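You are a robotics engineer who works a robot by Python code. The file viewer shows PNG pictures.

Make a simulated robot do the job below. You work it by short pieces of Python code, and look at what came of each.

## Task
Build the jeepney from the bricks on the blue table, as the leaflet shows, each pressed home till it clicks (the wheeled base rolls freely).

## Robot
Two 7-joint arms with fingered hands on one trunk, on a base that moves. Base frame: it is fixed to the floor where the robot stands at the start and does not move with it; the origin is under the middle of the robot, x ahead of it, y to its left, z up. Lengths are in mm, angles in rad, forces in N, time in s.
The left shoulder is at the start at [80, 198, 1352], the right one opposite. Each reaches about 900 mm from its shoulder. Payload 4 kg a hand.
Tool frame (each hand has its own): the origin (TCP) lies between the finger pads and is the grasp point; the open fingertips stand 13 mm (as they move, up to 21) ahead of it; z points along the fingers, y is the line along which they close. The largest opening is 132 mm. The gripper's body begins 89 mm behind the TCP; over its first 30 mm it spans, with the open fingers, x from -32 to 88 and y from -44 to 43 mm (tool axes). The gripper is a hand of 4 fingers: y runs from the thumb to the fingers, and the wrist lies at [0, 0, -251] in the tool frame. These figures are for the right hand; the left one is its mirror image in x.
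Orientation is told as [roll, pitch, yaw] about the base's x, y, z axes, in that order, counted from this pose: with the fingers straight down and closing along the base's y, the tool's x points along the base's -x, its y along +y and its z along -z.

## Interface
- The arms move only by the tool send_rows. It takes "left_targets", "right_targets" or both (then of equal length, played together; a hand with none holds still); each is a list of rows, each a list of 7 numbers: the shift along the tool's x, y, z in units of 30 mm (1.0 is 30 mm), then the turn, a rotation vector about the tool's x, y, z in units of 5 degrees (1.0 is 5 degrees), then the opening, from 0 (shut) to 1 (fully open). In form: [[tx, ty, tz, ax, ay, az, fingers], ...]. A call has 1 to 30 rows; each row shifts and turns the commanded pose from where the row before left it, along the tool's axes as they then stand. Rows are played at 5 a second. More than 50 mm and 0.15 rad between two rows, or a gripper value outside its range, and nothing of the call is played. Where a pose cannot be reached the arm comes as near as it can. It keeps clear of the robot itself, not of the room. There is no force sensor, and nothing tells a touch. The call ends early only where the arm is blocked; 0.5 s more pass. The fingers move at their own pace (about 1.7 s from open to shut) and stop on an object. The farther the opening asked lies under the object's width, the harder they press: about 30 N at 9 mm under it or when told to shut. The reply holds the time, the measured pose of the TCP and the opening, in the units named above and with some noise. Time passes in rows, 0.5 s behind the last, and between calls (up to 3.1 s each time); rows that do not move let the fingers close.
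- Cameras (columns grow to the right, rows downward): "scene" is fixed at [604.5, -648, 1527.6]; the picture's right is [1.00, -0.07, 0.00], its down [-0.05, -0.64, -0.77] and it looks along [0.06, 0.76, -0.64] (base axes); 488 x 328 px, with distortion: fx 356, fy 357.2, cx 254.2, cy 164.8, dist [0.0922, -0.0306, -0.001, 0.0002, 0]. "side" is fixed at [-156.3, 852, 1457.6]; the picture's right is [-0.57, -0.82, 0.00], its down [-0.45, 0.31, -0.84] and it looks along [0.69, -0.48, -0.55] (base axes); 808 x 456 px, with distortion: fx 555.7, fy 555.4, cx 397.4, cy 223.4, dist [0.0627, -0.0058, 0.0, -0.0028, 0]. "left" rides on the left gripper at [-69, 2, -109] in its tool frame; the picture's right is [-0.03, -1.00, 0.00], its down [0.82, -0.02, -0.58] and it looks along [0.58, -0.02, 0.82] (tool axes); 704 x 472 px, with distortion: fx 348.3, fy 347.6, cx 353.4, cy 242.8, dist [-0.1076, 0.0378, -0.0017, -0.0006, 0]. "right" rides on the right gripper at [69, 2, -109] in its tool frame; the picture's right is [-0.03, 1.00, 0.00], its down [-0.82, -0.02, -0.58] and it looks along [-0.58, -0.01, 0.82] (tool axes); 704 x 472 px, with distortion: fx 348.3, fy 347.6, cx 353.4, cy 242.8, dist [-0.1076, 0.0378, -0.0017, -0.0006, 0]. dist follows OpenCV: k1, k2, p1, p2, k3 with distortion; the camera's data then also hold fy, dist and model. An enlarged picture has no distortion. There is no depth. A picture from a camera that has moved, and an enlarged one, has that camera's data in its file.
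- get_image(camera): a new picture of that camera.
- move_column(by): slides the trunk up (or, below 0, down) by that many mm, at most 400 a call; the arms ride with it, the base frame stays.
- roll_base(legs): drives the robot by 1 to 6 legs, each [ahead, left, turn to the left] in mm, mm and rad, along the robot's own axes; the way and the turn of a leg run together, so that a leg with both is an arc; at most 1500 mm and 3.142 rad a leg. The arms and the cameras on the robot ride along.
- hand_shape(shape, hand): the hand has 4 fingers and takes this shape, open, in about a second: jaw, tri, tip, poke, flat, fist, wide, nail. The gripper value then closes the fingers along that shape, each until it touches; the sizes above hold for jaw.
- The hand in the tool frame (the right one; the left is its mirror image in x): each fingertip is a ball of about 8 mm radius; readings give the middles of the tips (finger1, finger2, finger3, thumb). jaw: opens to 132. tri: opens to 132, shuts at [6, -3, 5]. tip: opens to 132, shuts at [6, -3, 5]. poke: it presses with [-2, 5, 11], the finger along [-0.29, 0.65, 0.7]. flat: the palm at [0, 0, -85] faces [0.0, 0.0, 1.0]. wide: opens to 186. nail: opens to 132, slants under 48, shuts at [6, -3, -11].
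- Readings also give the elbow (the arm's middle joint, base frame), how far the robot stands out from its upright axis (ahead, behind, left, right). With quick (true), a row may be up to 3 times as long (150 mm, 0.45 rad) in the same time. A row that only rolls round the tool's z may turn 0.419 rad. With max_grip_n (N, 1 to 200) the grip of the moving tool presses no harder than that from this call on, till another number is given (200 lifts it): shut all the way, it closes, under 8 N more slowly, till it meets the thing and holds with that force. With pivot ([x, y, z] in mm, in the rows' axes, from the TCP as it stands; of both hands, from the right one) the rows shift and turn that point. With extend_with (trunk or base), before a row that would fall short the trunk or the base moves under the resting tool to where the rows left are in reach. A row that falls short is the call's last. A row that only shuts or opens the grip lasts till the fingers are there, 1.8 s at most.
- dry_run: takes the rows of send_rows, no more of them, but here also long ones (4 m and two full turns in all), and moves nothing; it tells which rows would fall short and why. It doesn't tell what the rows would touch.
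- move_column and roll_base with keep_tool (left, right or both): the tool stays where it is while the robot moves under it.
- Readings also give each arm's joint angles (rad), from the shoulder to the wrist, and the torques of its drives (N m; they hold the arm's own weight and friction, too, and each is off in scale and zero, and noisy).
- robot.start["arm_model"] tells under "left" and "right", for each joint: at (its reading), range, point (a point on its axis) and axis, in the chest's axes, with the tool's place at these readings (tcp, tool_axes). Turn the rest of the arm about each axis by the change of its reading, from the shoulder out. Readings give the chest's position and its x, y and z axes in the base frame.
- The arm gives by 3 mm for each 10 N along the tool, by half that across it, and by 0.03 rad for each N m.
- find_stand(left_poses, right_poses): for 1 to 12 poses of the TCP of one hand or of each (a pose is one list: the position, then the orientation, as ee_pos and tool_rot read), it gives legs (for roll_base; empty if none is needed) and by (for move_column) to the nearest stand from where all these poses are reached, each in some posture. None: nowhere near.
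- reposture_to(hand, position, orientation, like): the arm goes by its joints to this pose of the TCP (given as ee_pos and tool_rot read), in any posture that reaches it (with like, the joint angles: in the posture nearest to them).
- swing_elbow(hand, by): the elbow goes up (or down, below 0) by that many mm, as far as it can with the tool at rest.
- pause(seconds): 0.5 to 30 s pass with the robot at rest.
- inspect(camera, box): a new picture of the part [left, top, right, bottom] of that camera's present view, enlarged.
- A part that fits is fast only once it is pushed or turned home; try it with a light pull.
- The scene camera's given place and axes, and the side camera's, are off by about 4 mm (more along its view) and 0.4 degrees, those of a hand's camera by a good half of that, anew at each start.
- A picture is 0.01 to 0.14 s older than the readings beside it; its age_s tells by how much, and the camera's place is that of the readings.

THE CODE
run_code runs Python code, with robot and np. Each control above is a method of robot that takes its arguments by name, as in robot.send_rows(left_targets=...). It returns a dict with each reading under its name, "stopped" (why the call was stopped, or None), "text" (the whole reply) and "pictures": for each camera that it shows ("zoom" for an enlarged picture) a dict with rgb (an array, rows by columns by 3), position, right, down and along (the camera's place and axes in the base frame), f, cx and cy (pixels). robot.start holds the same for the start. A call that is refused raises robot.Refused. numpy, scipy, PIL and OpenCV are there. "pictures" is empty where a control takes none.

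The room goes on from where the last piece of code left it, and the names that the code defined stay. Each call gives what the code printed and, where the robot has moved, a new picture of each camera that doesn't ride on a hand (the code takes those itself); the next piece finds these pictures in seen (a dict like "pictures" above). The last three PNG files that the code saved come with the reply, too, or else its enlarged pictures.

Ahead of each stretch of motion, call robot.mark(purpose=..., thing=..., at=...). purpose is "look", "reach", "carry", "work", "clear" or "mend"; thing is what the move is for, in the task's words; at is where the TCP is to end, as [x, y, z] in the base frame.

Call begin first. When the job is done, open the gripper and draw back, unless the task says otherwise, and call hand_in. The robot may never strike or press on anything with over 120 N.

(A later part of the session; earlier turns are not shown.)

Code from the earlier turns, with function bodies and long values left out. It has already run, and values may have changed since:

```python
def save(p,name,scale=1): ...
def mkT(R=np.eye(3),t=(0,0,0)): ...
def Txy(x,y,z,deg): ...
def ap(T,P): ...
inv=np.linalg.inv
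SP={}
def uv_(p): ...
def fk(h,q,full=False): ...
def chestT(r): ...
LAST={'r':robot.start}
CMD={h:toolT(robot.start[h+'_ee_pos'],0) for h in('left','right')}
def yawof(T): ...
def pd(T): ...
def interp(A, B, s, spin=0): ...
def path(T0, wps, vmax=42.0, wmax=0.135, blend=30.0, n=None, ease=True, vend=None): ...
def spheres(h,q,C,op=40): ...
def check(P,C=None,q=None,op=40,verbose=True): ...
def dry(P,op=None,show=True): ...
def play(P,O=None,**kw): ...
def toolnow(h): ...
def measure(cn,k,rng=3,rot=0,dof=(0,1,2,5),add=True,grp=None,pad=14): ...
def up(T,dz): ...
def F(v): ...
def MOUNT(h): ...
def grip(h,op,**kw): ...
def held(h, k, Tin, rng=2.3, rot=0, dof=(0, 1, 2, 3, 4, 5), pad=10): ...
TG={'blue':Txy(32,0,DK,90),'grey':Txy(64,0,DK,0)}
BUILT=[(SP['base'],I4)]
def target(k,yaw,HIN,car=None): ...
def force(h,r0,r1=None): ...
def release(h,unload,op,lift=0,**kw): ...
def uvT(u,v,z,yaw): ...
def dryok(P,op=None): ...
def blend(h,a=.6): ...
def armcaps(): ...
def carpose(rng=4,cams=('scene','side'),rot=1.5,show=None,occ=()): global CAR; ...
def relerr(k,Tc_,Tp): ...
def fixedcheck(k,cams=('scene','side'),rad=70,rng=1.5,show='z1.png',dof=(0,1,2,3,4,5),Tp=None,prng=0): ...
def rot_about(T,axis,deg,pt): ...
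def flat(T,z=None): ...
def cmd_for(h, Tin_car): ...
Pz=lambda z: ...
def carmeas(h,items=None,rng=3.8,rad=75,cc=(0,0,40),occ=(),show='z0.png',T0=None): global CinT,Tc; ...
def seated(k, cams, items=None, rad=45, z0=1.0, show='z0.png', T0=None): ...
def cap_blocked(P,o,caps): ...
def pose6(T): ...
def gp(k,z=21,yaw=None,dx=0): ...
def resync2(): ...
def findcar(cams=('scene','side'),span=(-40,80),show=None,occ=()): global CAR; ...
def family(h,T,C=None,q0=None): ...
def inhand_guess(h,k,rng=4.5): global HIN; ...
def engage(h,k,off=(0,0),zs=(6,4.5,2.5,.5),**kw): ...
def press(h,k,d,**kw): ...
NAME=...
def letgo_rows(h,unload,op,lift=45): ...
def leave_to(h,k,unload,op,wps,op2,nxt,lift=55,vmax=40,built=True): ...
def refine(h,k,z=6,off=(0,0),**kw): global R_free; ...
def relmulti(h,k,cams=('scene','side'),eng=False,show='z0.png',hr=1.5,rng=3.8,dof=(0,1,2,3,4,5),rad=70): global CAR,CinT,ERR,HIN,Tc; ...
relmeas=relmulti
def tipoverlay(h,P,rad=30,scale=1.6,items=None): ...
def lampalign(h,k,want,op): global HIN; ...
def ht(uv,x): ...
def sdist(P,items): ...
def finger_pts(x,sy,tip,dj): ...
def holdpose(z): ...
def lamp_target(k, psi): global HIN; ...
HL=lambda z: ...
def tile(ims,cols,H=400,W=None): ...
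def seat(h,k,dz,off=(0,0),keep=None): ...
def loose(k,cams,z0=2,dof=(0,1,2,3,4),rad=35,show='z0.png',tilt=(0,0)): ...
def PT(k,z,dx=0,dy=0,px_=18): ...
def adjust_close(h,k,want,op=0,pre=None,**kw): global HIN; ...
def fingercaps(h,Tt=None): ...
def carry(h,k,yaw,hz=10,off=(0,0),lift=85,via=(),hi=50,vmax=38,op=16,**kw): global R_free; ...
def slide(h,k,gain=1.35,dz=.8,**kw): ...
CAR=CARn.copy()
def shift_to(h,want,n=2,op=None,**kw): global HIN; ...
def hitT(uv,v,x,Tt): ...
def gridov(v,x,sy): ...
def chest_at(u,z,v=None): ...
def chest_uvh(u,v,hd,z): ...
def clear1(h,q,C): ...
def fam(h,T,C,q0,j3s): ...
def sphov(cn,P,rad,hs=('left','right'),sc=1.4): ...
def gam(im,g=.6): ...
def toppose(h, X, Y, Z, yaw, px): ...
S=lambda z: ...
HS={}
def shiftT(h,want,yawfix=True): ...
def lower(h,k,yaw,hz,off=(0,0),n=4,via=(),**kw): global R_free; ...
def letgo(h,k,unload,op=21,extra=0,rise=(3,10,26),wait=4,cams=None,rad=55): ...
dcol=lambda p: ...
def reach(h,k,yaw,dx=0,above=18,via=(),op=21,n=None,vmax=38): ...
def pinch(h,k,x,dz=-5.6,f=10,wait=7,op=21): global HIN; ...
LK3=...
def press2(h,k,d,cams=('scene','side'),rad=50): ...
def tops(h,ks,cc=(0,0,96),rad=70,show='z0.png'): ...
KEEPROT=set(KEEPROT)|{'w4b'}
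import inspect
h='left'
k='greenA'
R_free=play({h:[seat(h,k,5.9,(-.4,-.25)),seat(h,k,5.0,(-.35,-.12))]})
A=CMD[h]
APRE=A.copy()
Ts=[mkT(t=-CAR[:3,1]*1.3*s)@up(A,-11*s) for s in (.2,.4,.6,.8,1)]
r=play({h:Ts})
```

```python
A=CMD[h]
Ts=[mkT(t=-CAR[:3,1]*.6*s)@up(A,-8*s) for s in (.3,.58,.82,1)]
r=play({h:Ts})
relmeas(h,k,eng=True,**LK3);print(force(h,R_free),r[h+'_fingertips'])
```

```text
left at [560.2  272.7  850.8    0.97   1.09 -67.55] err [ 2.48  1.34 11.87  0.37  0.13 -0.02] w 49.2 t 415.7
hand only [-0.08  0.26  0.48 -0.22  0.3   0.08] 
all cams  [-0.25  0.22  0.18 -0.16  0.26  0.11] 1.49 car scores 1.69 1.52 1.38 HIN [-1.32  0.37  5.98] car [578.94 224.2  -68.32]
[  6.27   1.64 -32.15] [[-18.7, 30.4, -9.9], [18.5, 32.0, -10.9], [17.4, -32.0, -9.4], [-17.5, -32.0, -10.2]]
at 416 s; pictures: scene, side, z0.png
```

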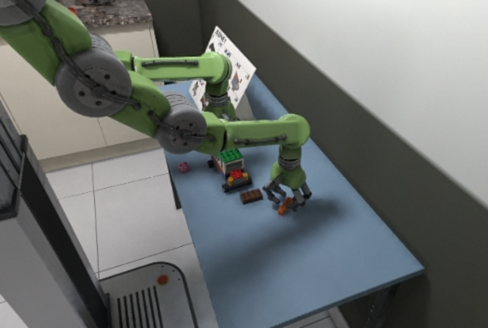

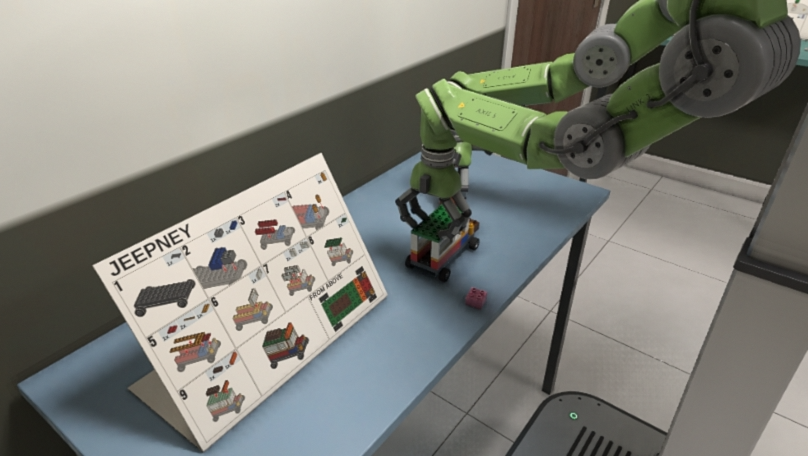

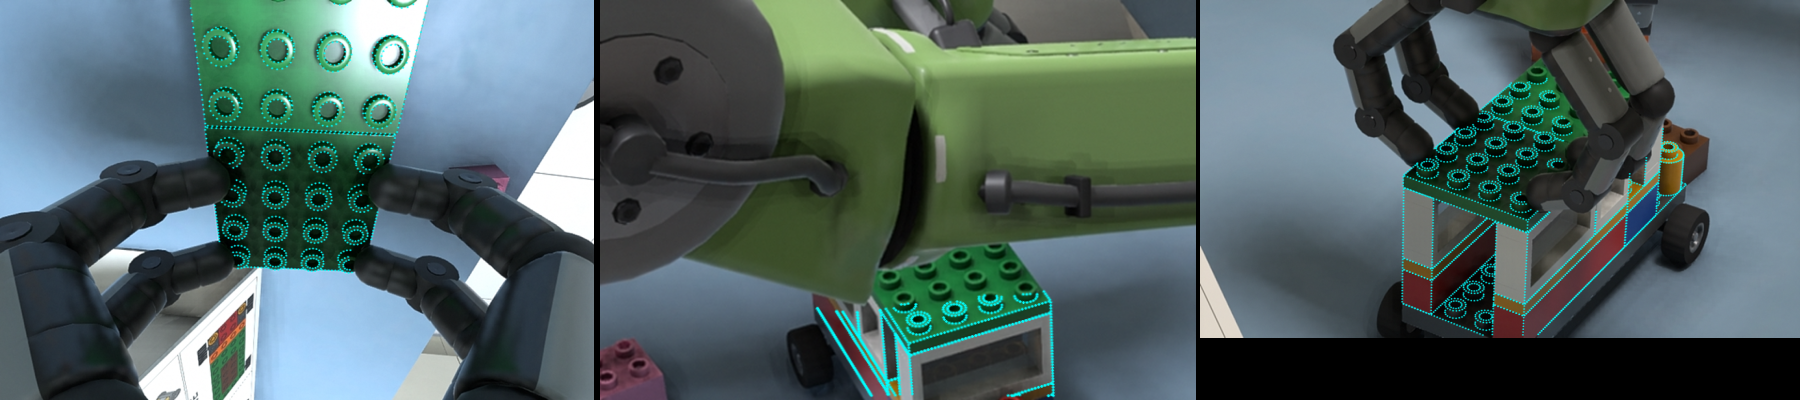

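```python
r=play({h:[up(CMD[h],-2.5)]});relmeas(h,k,eng=True,**LK3);print(force(h,R_free))
A=mkT(t=-CAR[:3,1]*.5)@up(APRE,-3.9);A2=mkT(t=-CAR[:3,0]*30)@A
check({h:[A,A2,up(A2,26)]},op=60)
```

```text
left at [560.5  272.3  850.3    1.15   1.09 -67.61] err [ 2.78  0.94 13.87  0.54  0.13 -0.07] w 48.0 t 416.2
hand only [-0.08  0.26  0.37 -0.19  0.27  0.06] 
all cams  [-0.24  0.24  0.11 -0.15  0.25  0.08] 1.51 car scores 1.68 1.52 1.38 HIN [-1.35  0.31  5.41] car [579.09 223.82 -68.31]
[  7.59   1.73 -37.86]
{'leaf': 71.94, 'wall': 311.58, 'arms': 142.6, 'ik': 0.0, 'j7': 0.86} {'left': array([-0.1 , -0.48,  1.03,  1.04,  0.61, -1.94,  0.82])}
at 416 s; pictures: scene, side, z0.png
```

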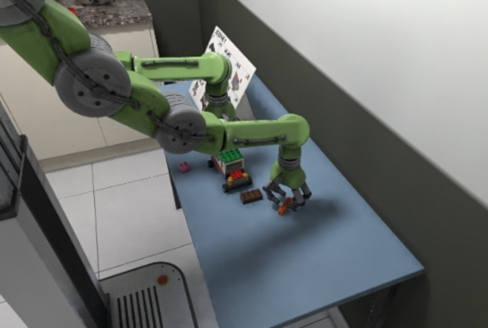

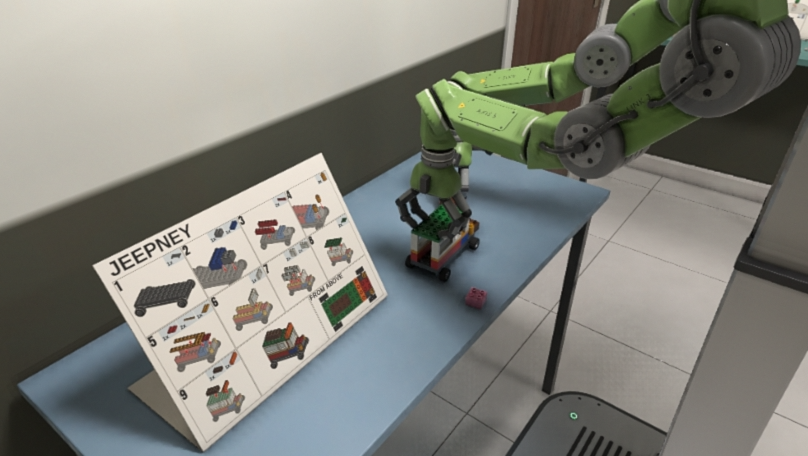

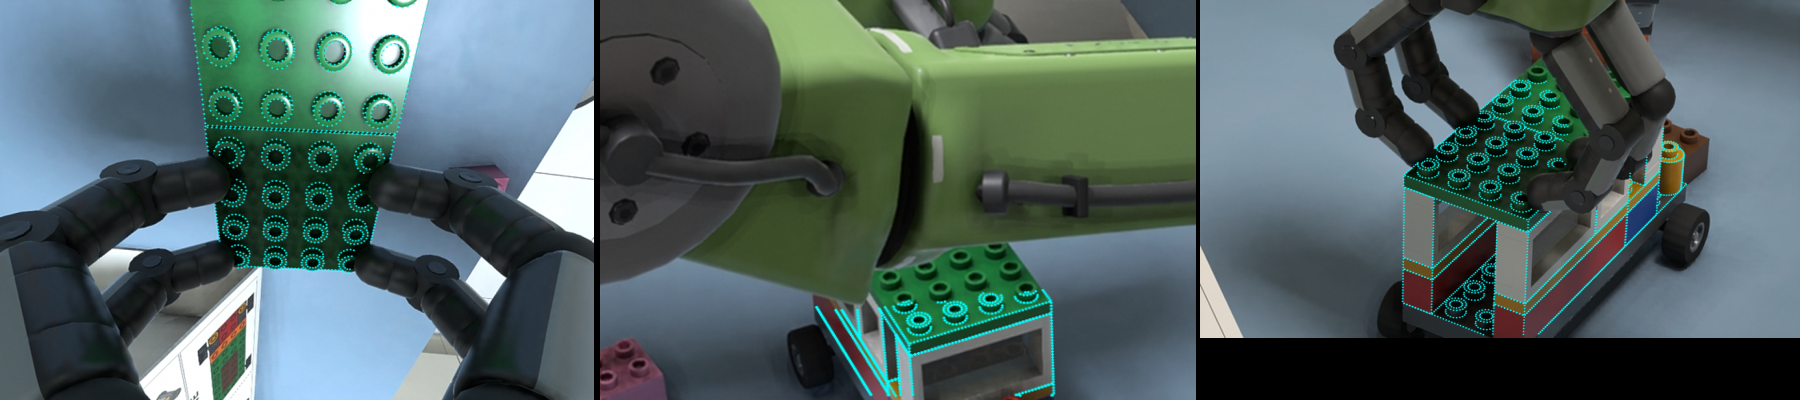

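```python
C2=CAR@mkT(t=(-30,0,0));Hb=mkT(np.diag([-1,1,-1.]),(0.6,-1.3,13.6))
Gb=C2@TG['brown']@inv(Hb);print(pd(Gb),uv_(Gb[:3,3]))
if abs(yawof(Gb)-111)>30: Gb=C2@TG['brown']@Txy(0,0,0,180)@inv(Hb)
print(pd(Gb))
A_=CMD['right'];Pt={'right':path(A_,[up(A_,120),up(Gb,40),up(Gb,-12)],vmax=38)}
PKL=uvT(60,760,905,-95)
Pt['left']=[interp(CMD['left'],PKL,min(1,(i+1)/6)) for i in range(len(Pt['right']))]
q=check(Pt,op=40);_,pp,_=fk('right',q['right'],True);print('dcol',round(dcol(pp[2])),round(dcol(pp[3])),pp[3])
r_=LAST['r'];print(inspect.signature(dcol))
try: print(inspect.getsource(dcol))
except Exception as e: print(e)
dry(Pt)
```

```text
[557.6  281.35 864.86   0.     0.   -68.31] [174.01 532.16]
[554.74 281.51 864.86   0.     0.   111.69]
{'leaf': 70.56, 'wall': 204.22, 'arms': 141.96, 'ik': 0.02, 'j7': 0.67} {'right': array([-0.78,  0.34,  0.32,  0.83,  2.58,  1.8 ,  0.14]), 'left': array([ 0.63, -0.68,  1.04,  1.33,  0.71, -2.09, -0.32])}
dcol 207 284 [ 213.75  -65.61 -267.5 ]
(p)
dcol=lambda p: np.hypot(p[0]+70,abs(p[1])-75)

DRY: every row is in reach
at 416 s; pictures: scene, side
```

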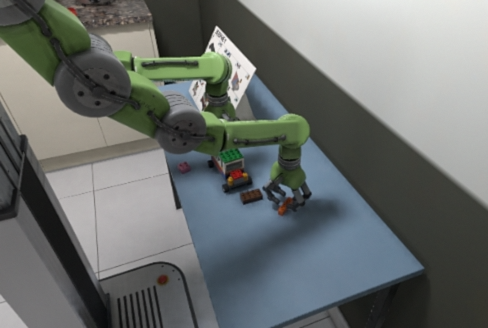

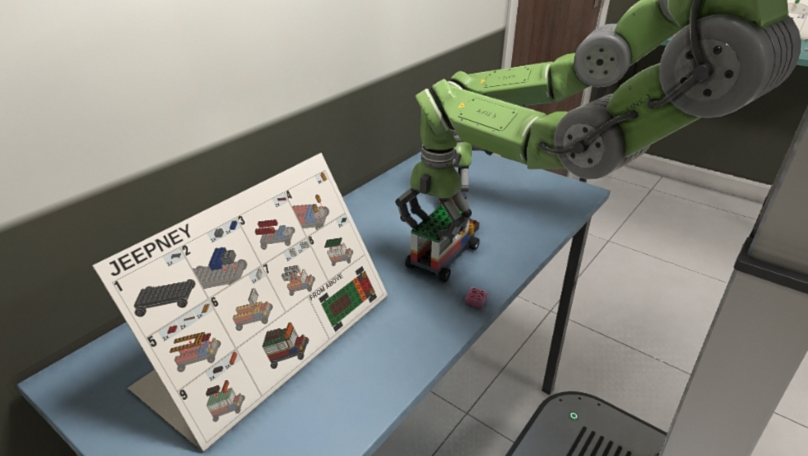

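```python
h='left';k='greenA'
B=CMD[h];A=mkT(t=-CAR[:3,1]*.5)@up(APRE,-4.2);A2=mkT(t=-CAR[:3,0]*29)@A
robot.mark(purpose='work',thing='jeepney (rolled back to make room at the brown brick)',at=F(A2[:3,3]))
Ts=[interp(B,A,s) for s in(.3,.58,.8,.93,1)]+[interp(A,A2,s) for s in(.06,.2,.4,.6,.78,.91,.98,1)]
r=play({h:Ts});print(force(h,R_free))
if not any(b[1] is TG[k] for b in BUILT): BUILT.append((SP[k],TG[k]))
findcar(span=(-45,10),show='z1.png');T=loose(k,('scene','side',h),z0=.3,rad=60)
```

```text
left at [547.9  299.8  851.9    0.57   1.26 -67.55] err [-0.41  0.97 -1.83 -0.03  0.31 -0.02] w 50.4 t 419.2
[-3.68 -0.11  5.7 ]
[[  1.22 -32.    -1.  ]
 [  0.85 -34.    -1.  ]
 [  0.74 -47.    -1.  ]]
car [566.84 252.71 -68.41] moved [ 0.63  0.29 -0.1 ] 1.38
scene 1.4; side 1.4; left 1.56; greenA [-0.08  0.35  0.1  -0.01  0.1   0.  ] 1.49
at 419 s; pictures: scene, side, z1.png, z0.png
```

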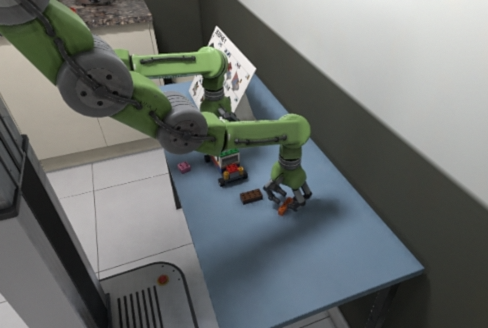

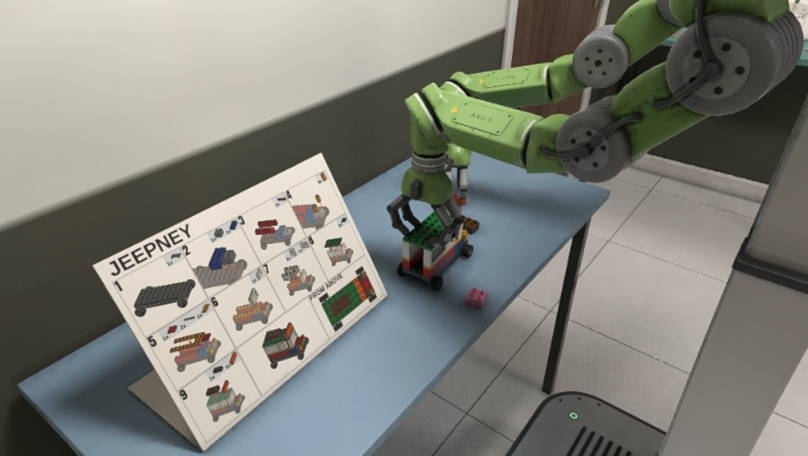

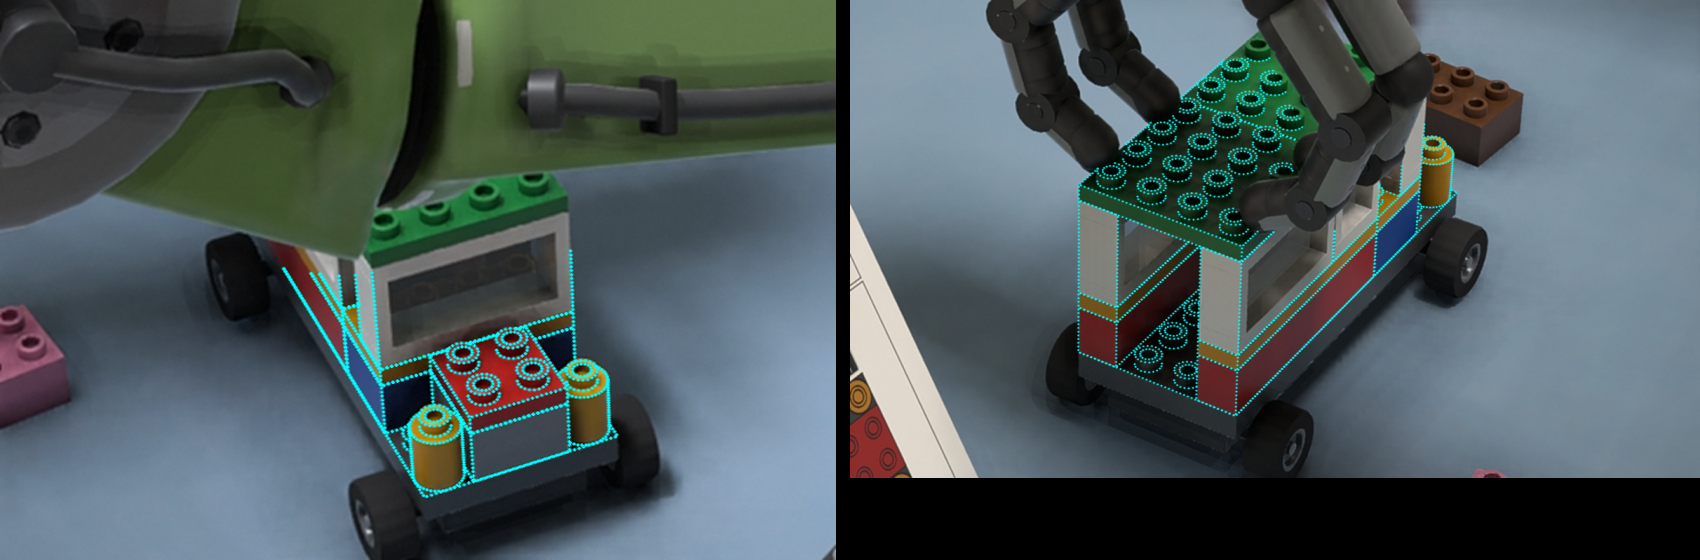

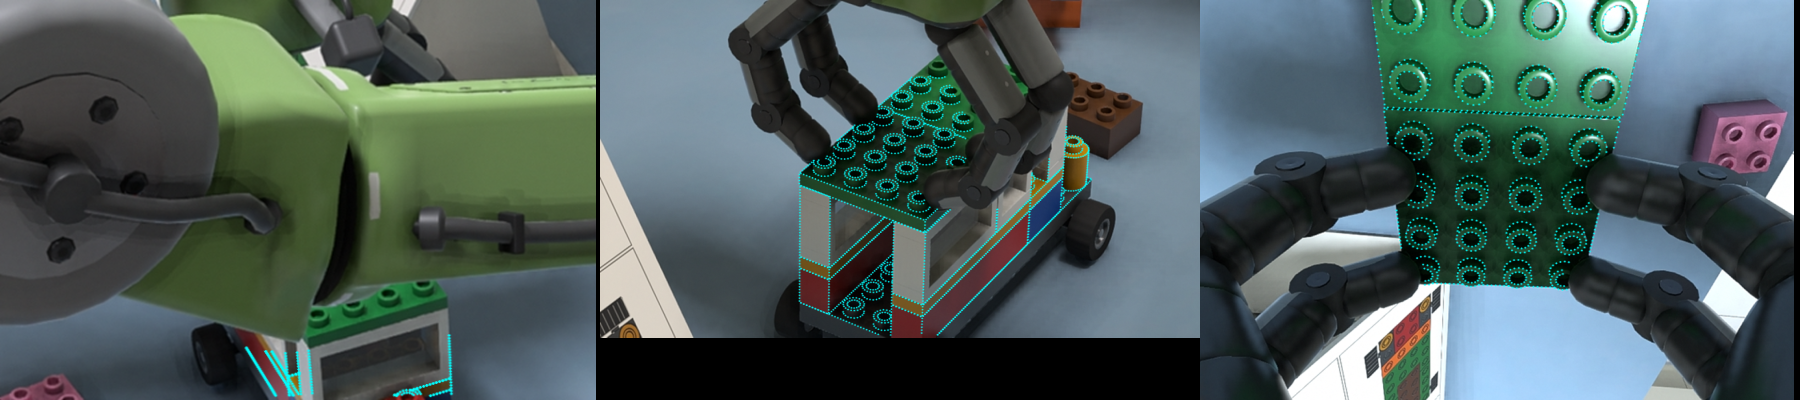

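```python
campos=np.array([-156.3,852,1457.6]);print(uv_(campos))
tg=[ap(CAR,[x,y,z]) for x in(-64,0,48) for y in(-32,32) for z in(60,125)]
r_=LAST['r']
for (u,v,z,yw) in [(60,760,905,-95),(60,820,905,-85),(20,800,905,-85),(0,860,905,-75),(60,880,905,-75),(100,720,960,-95),(100,760,1000,-85),(20,760,1000,-85),(-20,780,905,-85)]:
    T=uvT(u,v,z,yw);A=CMD['left'];Pt={'left':path(A,[up(A,40),T],vmax=38)}
    q=check(Pt,op=60);S=spheres('left',q['left'],chestT(r_));S=np.array(S);m=[]
    for t in tg:
        d=(t-campos);L=np.linalg.norm(d);d/=L;w=S[:,:3]-campos;s=np.clip(w@d,0,L);m.append((np.linalg.norm(w-s[:,None]*d,axis=1)-S[:,3]).min())
    print((u,v,z,yw),np.round(m))
```

```text
[-332.65 1292.84]
{'leaf': 72.32, 'wall': 313.6, 'arms': 163.18, 'ik': 0.01, 'j7': 0.82} {'left': array([ 0.64, -0.69,  1.03,  1.36,  0.72, -2.1 , -0.31])}
(60, 760, 905, -95) [ -4.  -7. -20. -37.  17. -17. -24. -18.  10.   0.  -8.   2.]
{'leaf': 67.31, 'wall': 313.6, 'arms': 163.35, 'ik': 0.01, 'j7': 0.82} {'left': array([ 0.78, -0.54,  1.01,  1.23,  0.72, -2.11, -0.28])}
(60, 820, 905, -85) [ 26.  -1. -13.  -6.  25.  24. -13.   5.  35.  16.  -2.   6.]
{'leaf': 74.42, 'wall': 313.6, 'arms': 163.35, 'ik': 0.01, 'j7': 0.82} {'left': array([ 0.83, -0.7 ,  1.03,  1.37,  0.72, -2.1 , -0.34])}
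(20, 800, 905, -85) [-18. -13. -38. -27.  -5.  -4. -28. -25.  -9.  15. -12. -10.]
{'leaf': 73.39, 'wall': 313.6, 'arms': 163.11, 'ik': 0.01, 'j7': 0.82} {'left': array([ 1.01, -0.56,  1.01,  1.25,  0.72, -2.11, -0.33])}
(0, 860, 905, -75) [-13.   3. -26. -25.   2.   3.  -7. -12.  21. -10.   4. -22.]
{'leaf': 64.14, 'wall': 313.6, 'arms': 163.16, 'ik': 0.01, 'j7': 0.82} {'left': array([ 0.9 , -0.36,  0.97,  1.08,  0.71, -2.09, -0.23])}
(60, 880, 905, -75) [ 43.  29.   3.  15.  44.  11.  26.  -0.  31.  -0.  19. -13.]
{'leaf': 75.19, 'wall': 313.6, 'arms': 163.23, 'ik': 0.01, 'j7': 0.82} {'left': array([ 0.45, -0.72,  1.2 ,  1.34,  0.84, -2.3 , -0.01])}
(100, 720, 960, -95) [ 21.   9.   1.   0.  33.  31.  -9. -10.  46.  47.   4.  10.]
{'leaf': 75.24, 'wall': 313.6, 'arms': 163.05, 'ik': 0.01, 'j7': 0.82} {'left': array([ 0.57, -0.68,  1.33,  1.26,  0.94, -2.45,  0.16])}
(100, 760, 1000, -85) [46. 29. 12. -8. 56. 47. 15.  7. 66. 63. 26. 27.]
{'leaf': 76.88, 'wall': 313.6, 'arms': 163.09, 'ik': 0.01, 'j7': 0.82} {'left': array([ 0.73, -0.94,  1.32,  1.52,  0.94, -2.44, -0.01])}
(20, 760, 1000, -85) [ -1.  -3.  -5.  -2.  -3.  -1.  -2. -10.  -4.  -2.  -7. -24.]
{'leaf': 76.62, 'wall': 313.6, 'arms': 163.28, 'ik': 0.02, 'j7': 0.82} {'left': array([ 0.9 , -0.85,  1.02,  1.5 ,  0.7 , -2.07, -0.42])}
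(-20, 780, 905, -85) [-32. -26.   5.  13. -30. -31. -11.  -7. -23. -18. -20. -22.]
at 419 s; pictures: none, as the robot has not moved
```

```python
h='left';A=CMD[h]
Ts=[A]*4+[up(A,z) for z in (3,10,26)]
robot.mark(purpose='clear',thing=NAME['greenA'],at=F(Ts[-1][:3,3]))
r=play({h:Ts},{h:[62]});print(r[h+'_fingertips'])
findcar(span=(-12,12));T=loose('greenA',('scene','side',h),z0=.3,rad=60)
PKL=uvT(100,770,990,-85);A=CMD['left']
Gb=CAR@TG['brown']@Txy(0,0,0,180)@inv(Hb);A_=CMD['right']
Pt={'right':path(A_,[up(A_,120),up(Gb,40),up(Gb,-12)],vmax=38),'left':path(A,[up(A,35),PKL],vmax=38)}
print(len(Pt['left']),len(Pt['right']));check(Pt,op=40);dry(Pt);print([j['range'] for j in robot.start['arm_model']['left']['joints']] if 'joints' in robot.start['arm_model']['left'] else '')
```

```text
left at [549.1  299.6  879.1    0.63   1.15 -67.44] err [ 0.79  0.77 -0.63  0.03  0.19  0.1 ] w 62.2 t 422.1
[[-18.0, 37.9, -0.9], [17.2, 37.8, -0.5], [17.9, -39.4, -0.8], [-18.2, -38.7, -1.7]]
[[  1.32   0.     0.  ]
 [  1.18  -1.     0.  ]
 [  0.84 -16.     0.  ]]
car [566.79 252.56 -68.41] moved [ 0.11 -0.1   0.  ] 1.41
scene 1.4; side 1.42; left 1.61; greenA [-0.02  0.33  0.02  0.04 -0.03  0.  ] 1.56
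9 14
{'leaf': 89.38, 'wall': 204.22, 'arms': 110.62, 'ik': 0.02, 'j7': 0.87} {'right': array([-0.78,  0.32,  0.34,  0.85,  2.56,  1.83,  0.13]), 'left': array([ 0.59, -0.63,  1.27,  1.26,  0.93, -2.43,  0.13])}
DRY: every row is in reach
at 422 s; pictures: scene, side, z0.png
```

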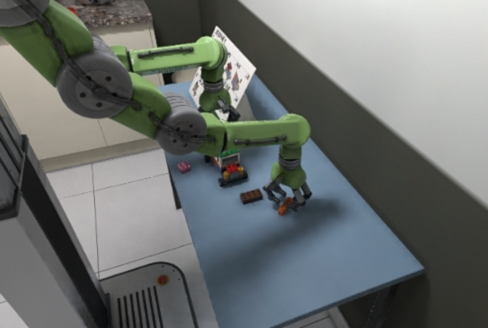

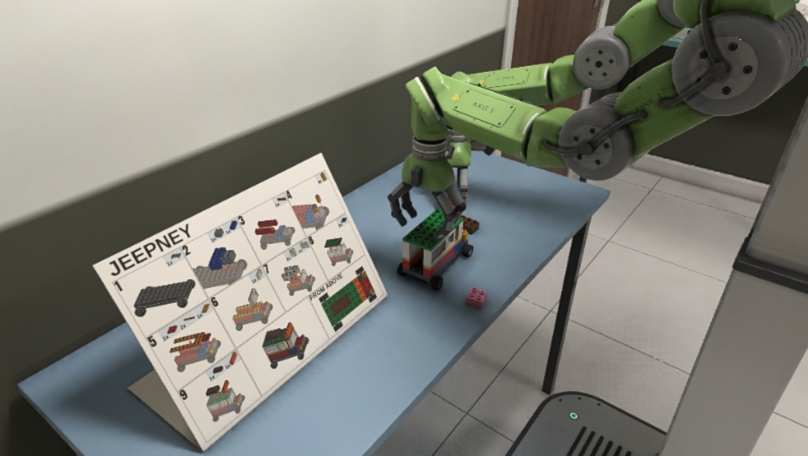

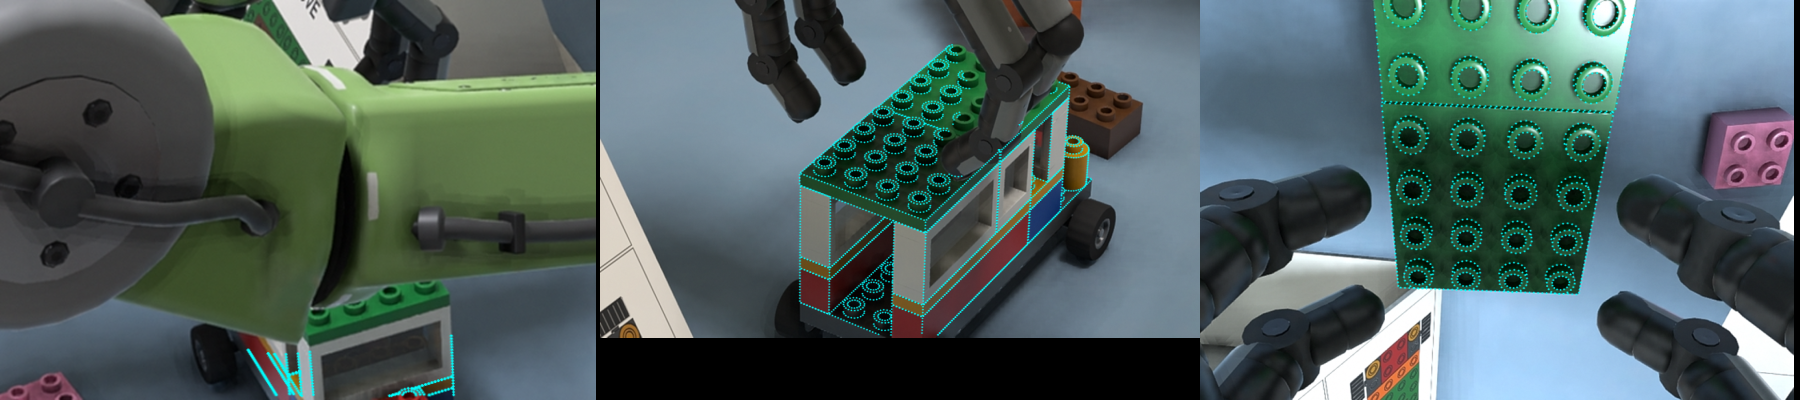

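```python
HS['right'],im=held('right','orange',HS['right'],rng=2.3,dof=(0,1,2,5))
a=robot.inspect(camera='side',box=[180,365,270,435])['pictures']['zoom']['rgb']
b=robot.inspect(camera='side',box=[300,255,395,340])['pictures']['zoom']['rgb']
c=robot.inspect(camera='side',box=[245,305,330,385])['pictures']['zoom']['rgb']
save(tile([a,b,c],3,520,600),'z0.png')
```

```text
orange in hand [-0.84  0.6  28.23] [-179.94    0.21 -179.96] 1.42
at 422 s; pictures: z0.png
```

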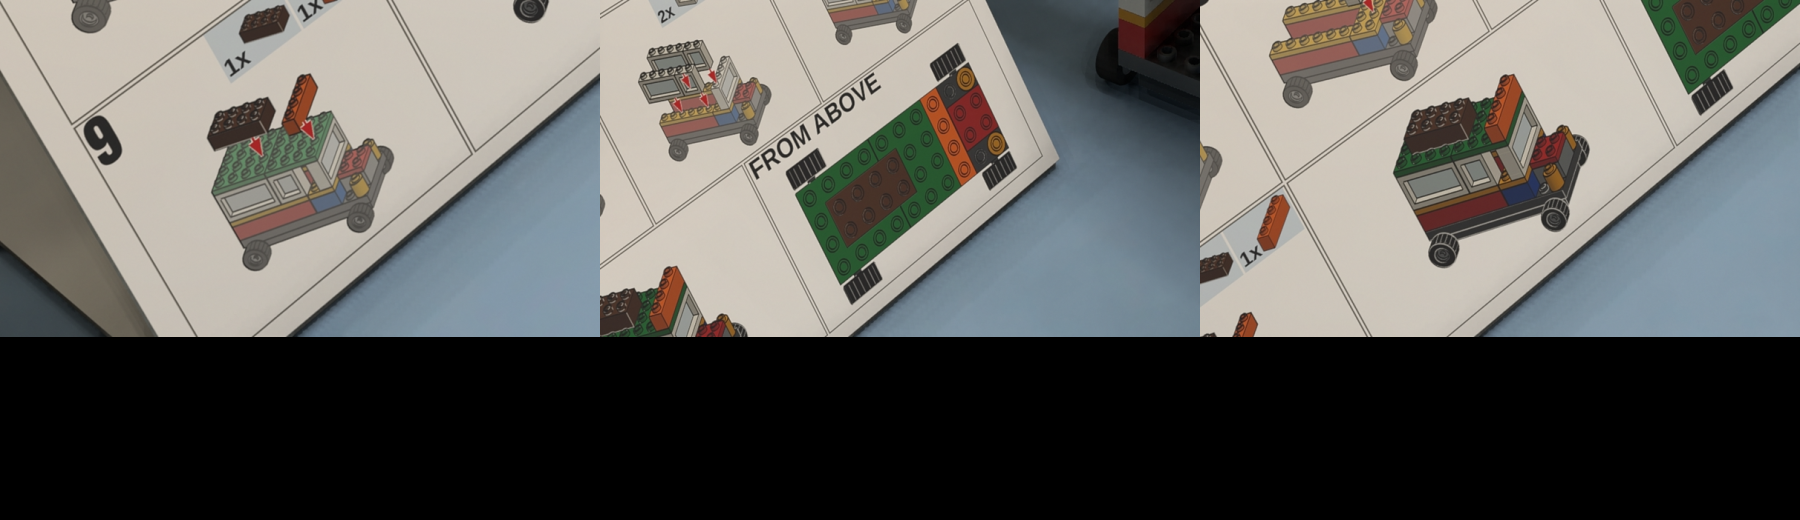

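```python
h='right';k='orange'
G=shiftT(h,(.6,0,SP[k][2]-5.6))
Pl=path(CMD['left'],[up(CMD['left'],35),PKL],vmax=32)
Pr=[interp(CMD[h],G,s) for s in(.35,.72,.95,1)]+[G]*8
robot.mark(purpose='reach',thing=NAME[k]+' (left hand draws back meanwhile)',at=F(G[:3,3]))
print(len(Pl));r=play({h:Pr,'left':Pl},{h:[21]*4+[0],'left':62},max_grip_n=8);print(r[h+'_fingertips'])
HS[h],im=held(h,k,HS[h]);HIN=HS[h].copy();save(im,'z0.png',.7)
```

```text
11
right at [742.3   66.7  762.8   -0.06   0.06  53.4 ] err [ 0.93 -0.18 -0.66 -0.06  0.06  0.04] w 11.2 t 425.1
left at [414.9 486.7 990.2   0.    0.4 -84.8] err [0.11 1.22 0.2  0.   0.4  0.2 ] w 61.9 t 425.1
[[17.9, 11.8, -11.1], [-18.0, 13.3, -11.0], [-18.5, -12.9, -11.3], [17.7, -13.5, -12.5]]
orange in hand [ 2.18 -2.17 14.36] [-179.91    0.37  179.27] 1.37
at 425 s; pictures: scene, side, z0.png
```

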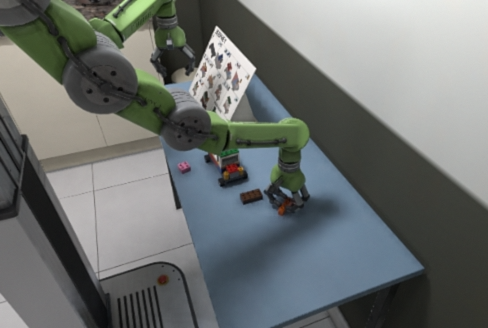

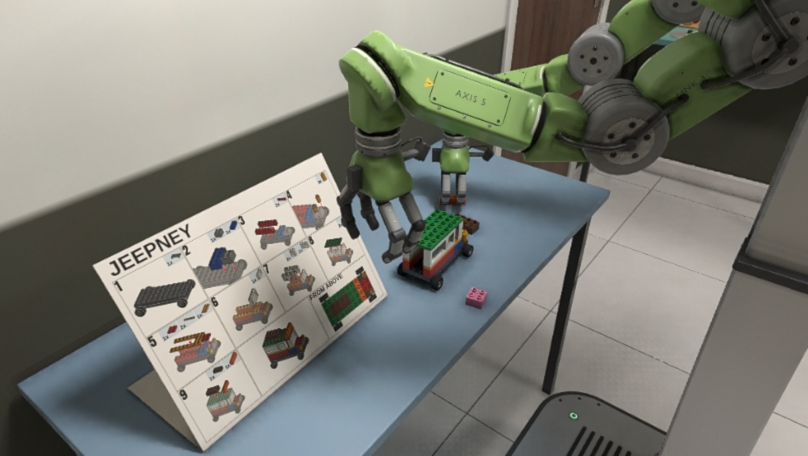

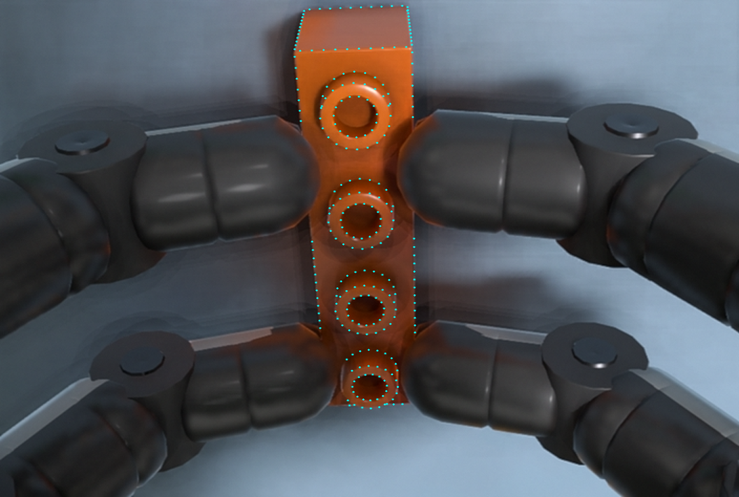

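```python
G=target(k,21,HIN);robot.mark(purpose='carry',thing=NAME[k],at=F(G[:3,3]))
A=CMD[h];r=play({h:[up(A,z) for z in (2,6,13)]})
HS[h],im=held(h,k,HS[h]);HIN=HS[h].copy();save(im,'z0.png',.7);print(r[h+'_fingertips'])
G=target(k,21,HIN);A=CMD[h]
W=interp(A,G,.12);W[2,3]=A[2,3]+85
W2=interp(A,G,.62);W2[2,3]=G[2,3]+36
P={h:path(A,[W,W2,up(G,28),up(G,11)],vmax=36)}
print([np.round(ap(inv(CAR),p[:3,3])).tolist() for p in P[h]])
q=check(P,op=16);_,pp,_=fk('right',q['right'],True);print('dcol',round(dcol(pp[2])),round(dcol(pp[3])));dry(P)
```

```text
right at [743.2   68.7  777.5   -0.06  -0.06  53.4 ] err [ 1.83  1.82  1.04 -0.06 -0.06  0.04] w 11.0 t 426.1
orange in hand [ 2.03 -2.43 14.62] [179.28   0.61 179.38] 1.38
[[17.9, 11.8, -11.1], [-18.0, 13.3, -11.0], [-18.5, -12.9, -11.3], [17.7, -13.5, -12.5]]
[[232.0, 92.0, 44.0], [223.0, 87.0, 78.0], [208.0, 81.0, 109.0], [180.0, 68.0, 126.0], [150.0, 54.0, 138.0], [119.0, 40.0, 149.0], [87.0, 25.0, 150.0], [55.0, 10.0, 147.0], [38.0, 2.0, 139.0], [38.0, 2.0, 128.0]]
{'leaf': 160.8, 'wall': 206.57, 'arms': 182.17, 'ik': 0.02, 'j7': 1.47} {'right': array([-0.65,  0.14,  0.39,  1.13,  2.47,  2.05,  1.47])}
dcol 200 264
DRY: every row is in reach
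at 426 s; pictures: scene, side, z0.png
```

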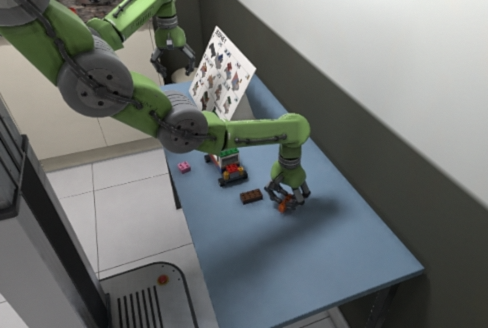

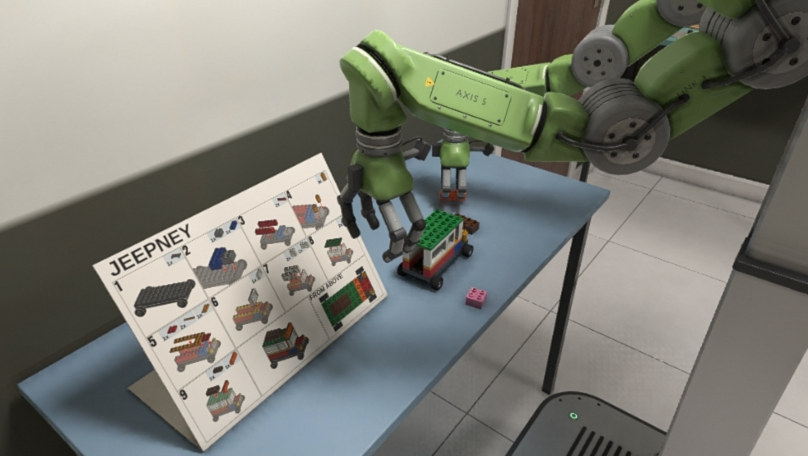

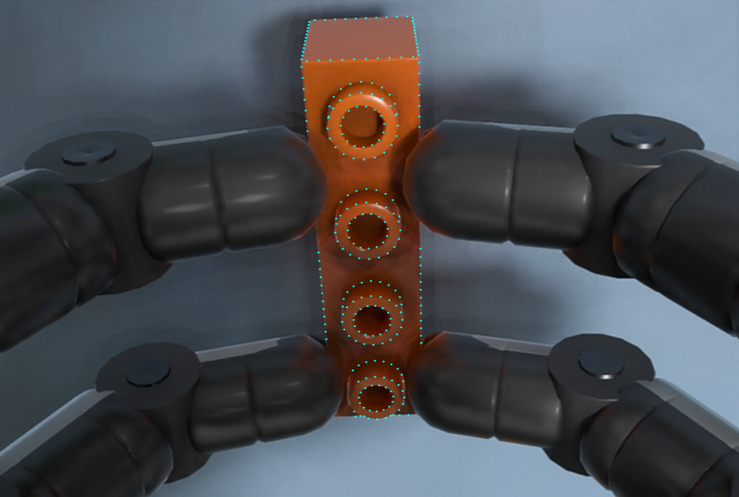

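```python
R_free=play(P);relmeas(h,k,hr=2.3,**LK3)
```

```text
right at [583.8  219.7  876.1    0.8    0.86  21.03] err [ 1.05  1.45 -0.79  0.09  0.24  0.05] w 10.8 t 428.6
hand only [-0.77  1.7   9.43 -0.85  0.74  0.04] 
all cams  [-0.74  1.56  9.62 -1.    0.72  0.01] 1.55 car scores 1.28 1.31 1.42 HIN [ 2.37 -2.38 14.47] car [566.9  252.6  -68.52]
at 429 s; pictures: scene, side, z0.png
```

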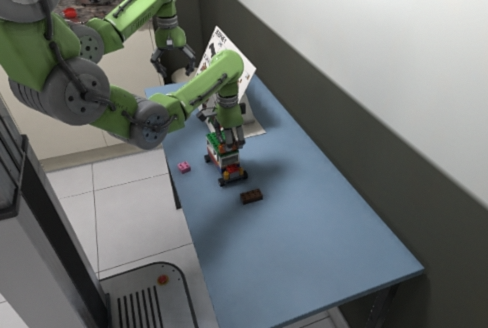

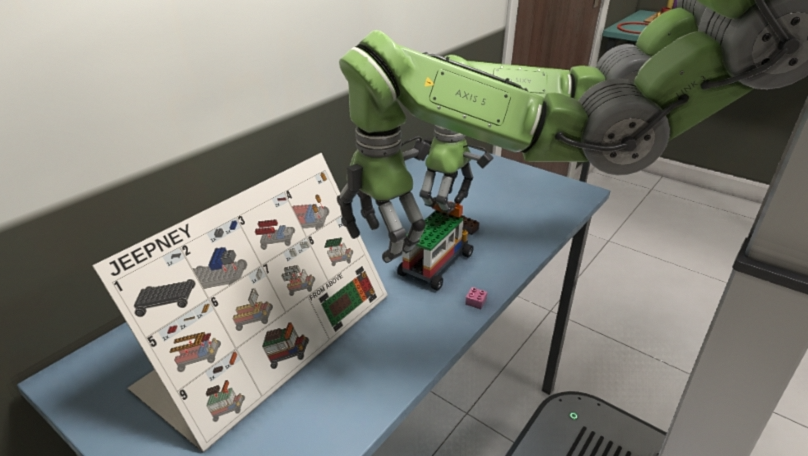

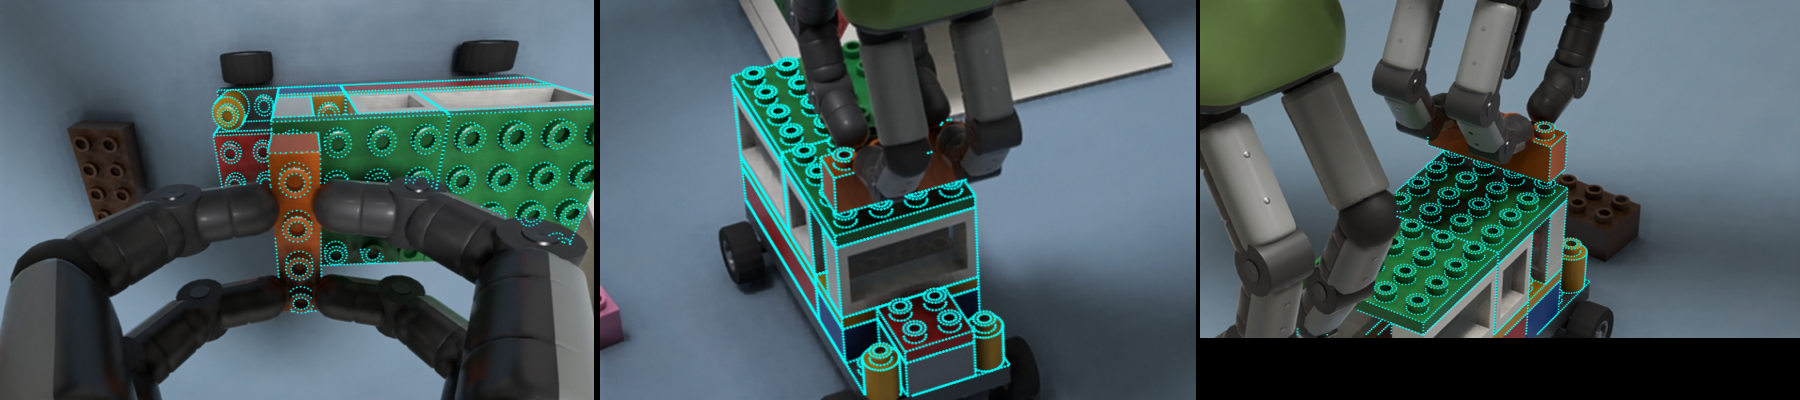

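```python
refine(h,k,z=6.3,off=(-.15,.5),**LK3)
```

```text
right at [583.6  218.3  872.4    0.06  -0.57  21.03] err [ 1.92  0.91 -1.18  0.06 -0.18  0.06] w 10.8 t 429.2
hand only [-0.75  0.32  7.36  0.56  0.17  0.01] 
all cams  [-0.64  0.22  7.48  0.41 -0.08 -0.02] 1.48 car scores 1.28 1.32 1.44 HIN [ 2.34 -2.43 14.58] car [566.86 252.57 -68.5 ]
at 429 s; pictures: scene, side, z0.png
```

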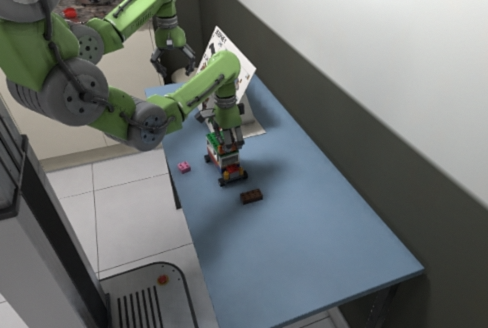

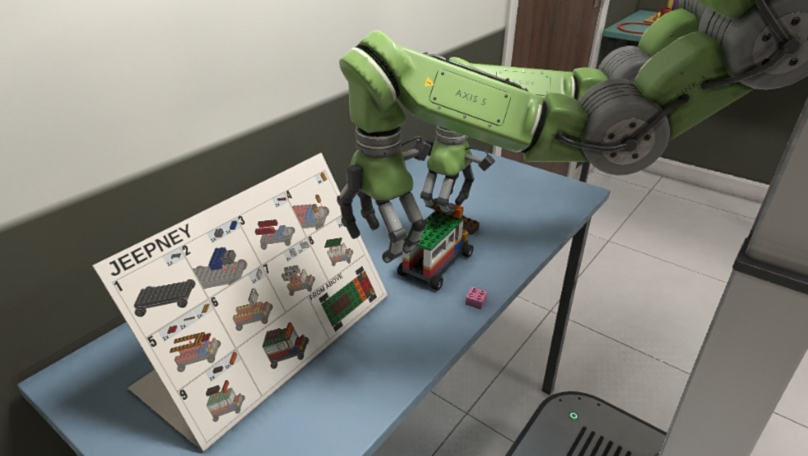

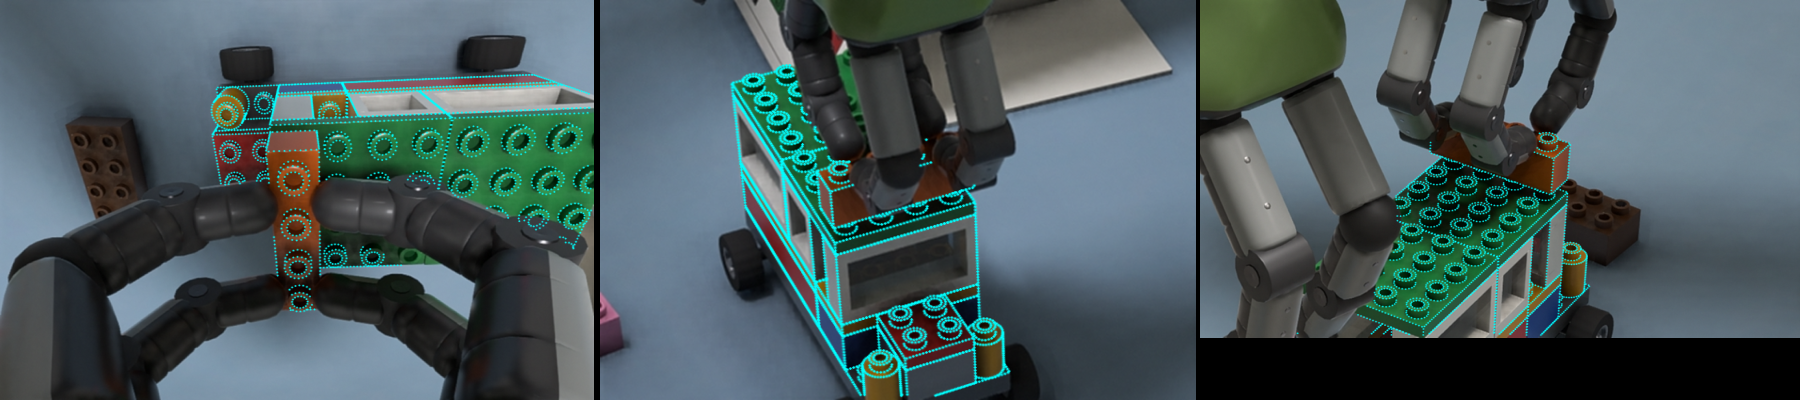

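```python
KEEPROT.add(k)
R_free=play({h:[seat(h,k,6.3,(-.3,.2)),seat(h,k,5.2,(-.15,.15))]});relmeas(h,k,**LK3)
```

```text
right at [583.6  218.5  871.9    0.06  -0.57  21.03] err [ 1.81  1.6   0.59  0.06 -0.18  0.06] w 10.8 t 430.1
hand only [-0.22  0.1   4.59  0.47  0.19  0.03] 
all cams  [-0.16 -0.01  4.76  0.37  0.07  0.02] 1.49 car scores 1.28 1.34 1.44 HIN [ 2.35 -2.35 14.54] car [566.87 252.7  -68.47]
at 430 s; pictures: scene, side, z0.png
```

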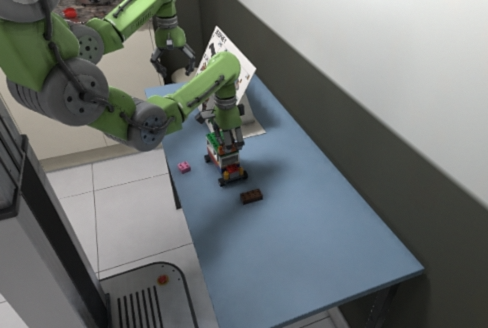

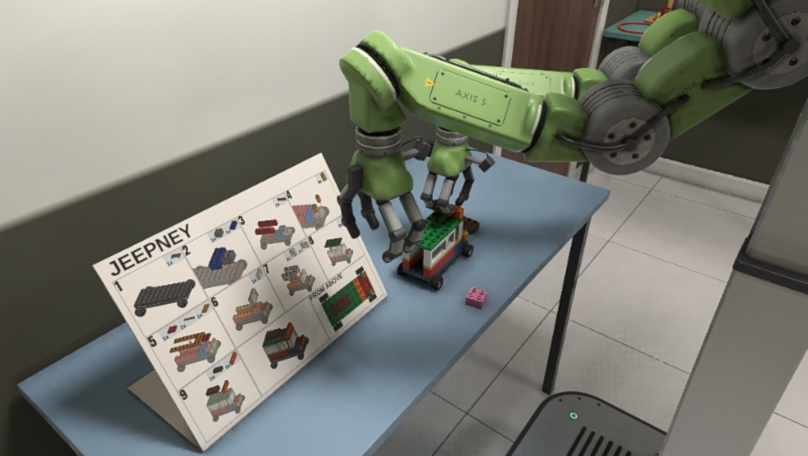

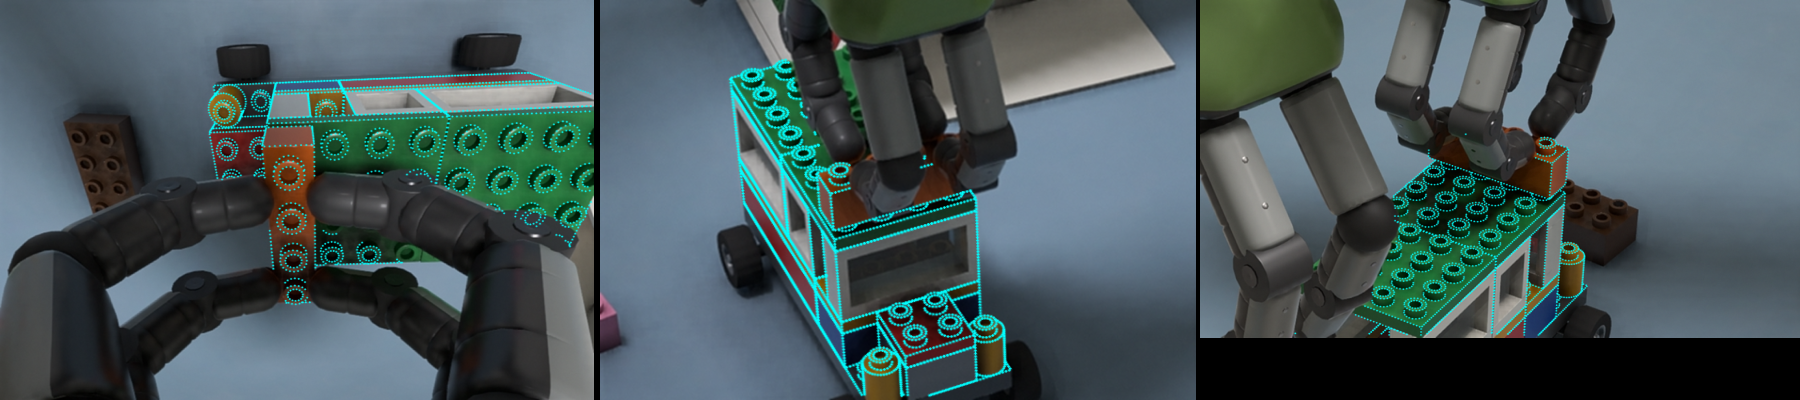

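```python
robot.mark(purpose='work',thing=NAME[k],at=F(seat(h,k,0)[:3,3]))
r=play({h:[seat(h,k,z,(-.08,0)) for z in (3.7,2.6,1.8)]});relmeas(h,k,**LK3);print(force(h,R_free))
```

```text
right at [581.1  218.4  869.4    0.17  -0.63  21.03] err [-0.72  1.58  1.05  0.17 -0.24  0.06] w 10.6 t 430.9
hand only [-0.21  0.05  3.3   0.49  0.23  0.17] 
all cams  [-0.17 -0.04  3.51  0.47  0.13  0.14] 1.52 car scores 1.3 1.34 1.44 HIN [ 2.34 -2.36 14.39] car [566.73 253.21 -68.6 ]
[-6.57 -7.48  5.65]
at 431 s; pictures: scene, side, z0.png
```

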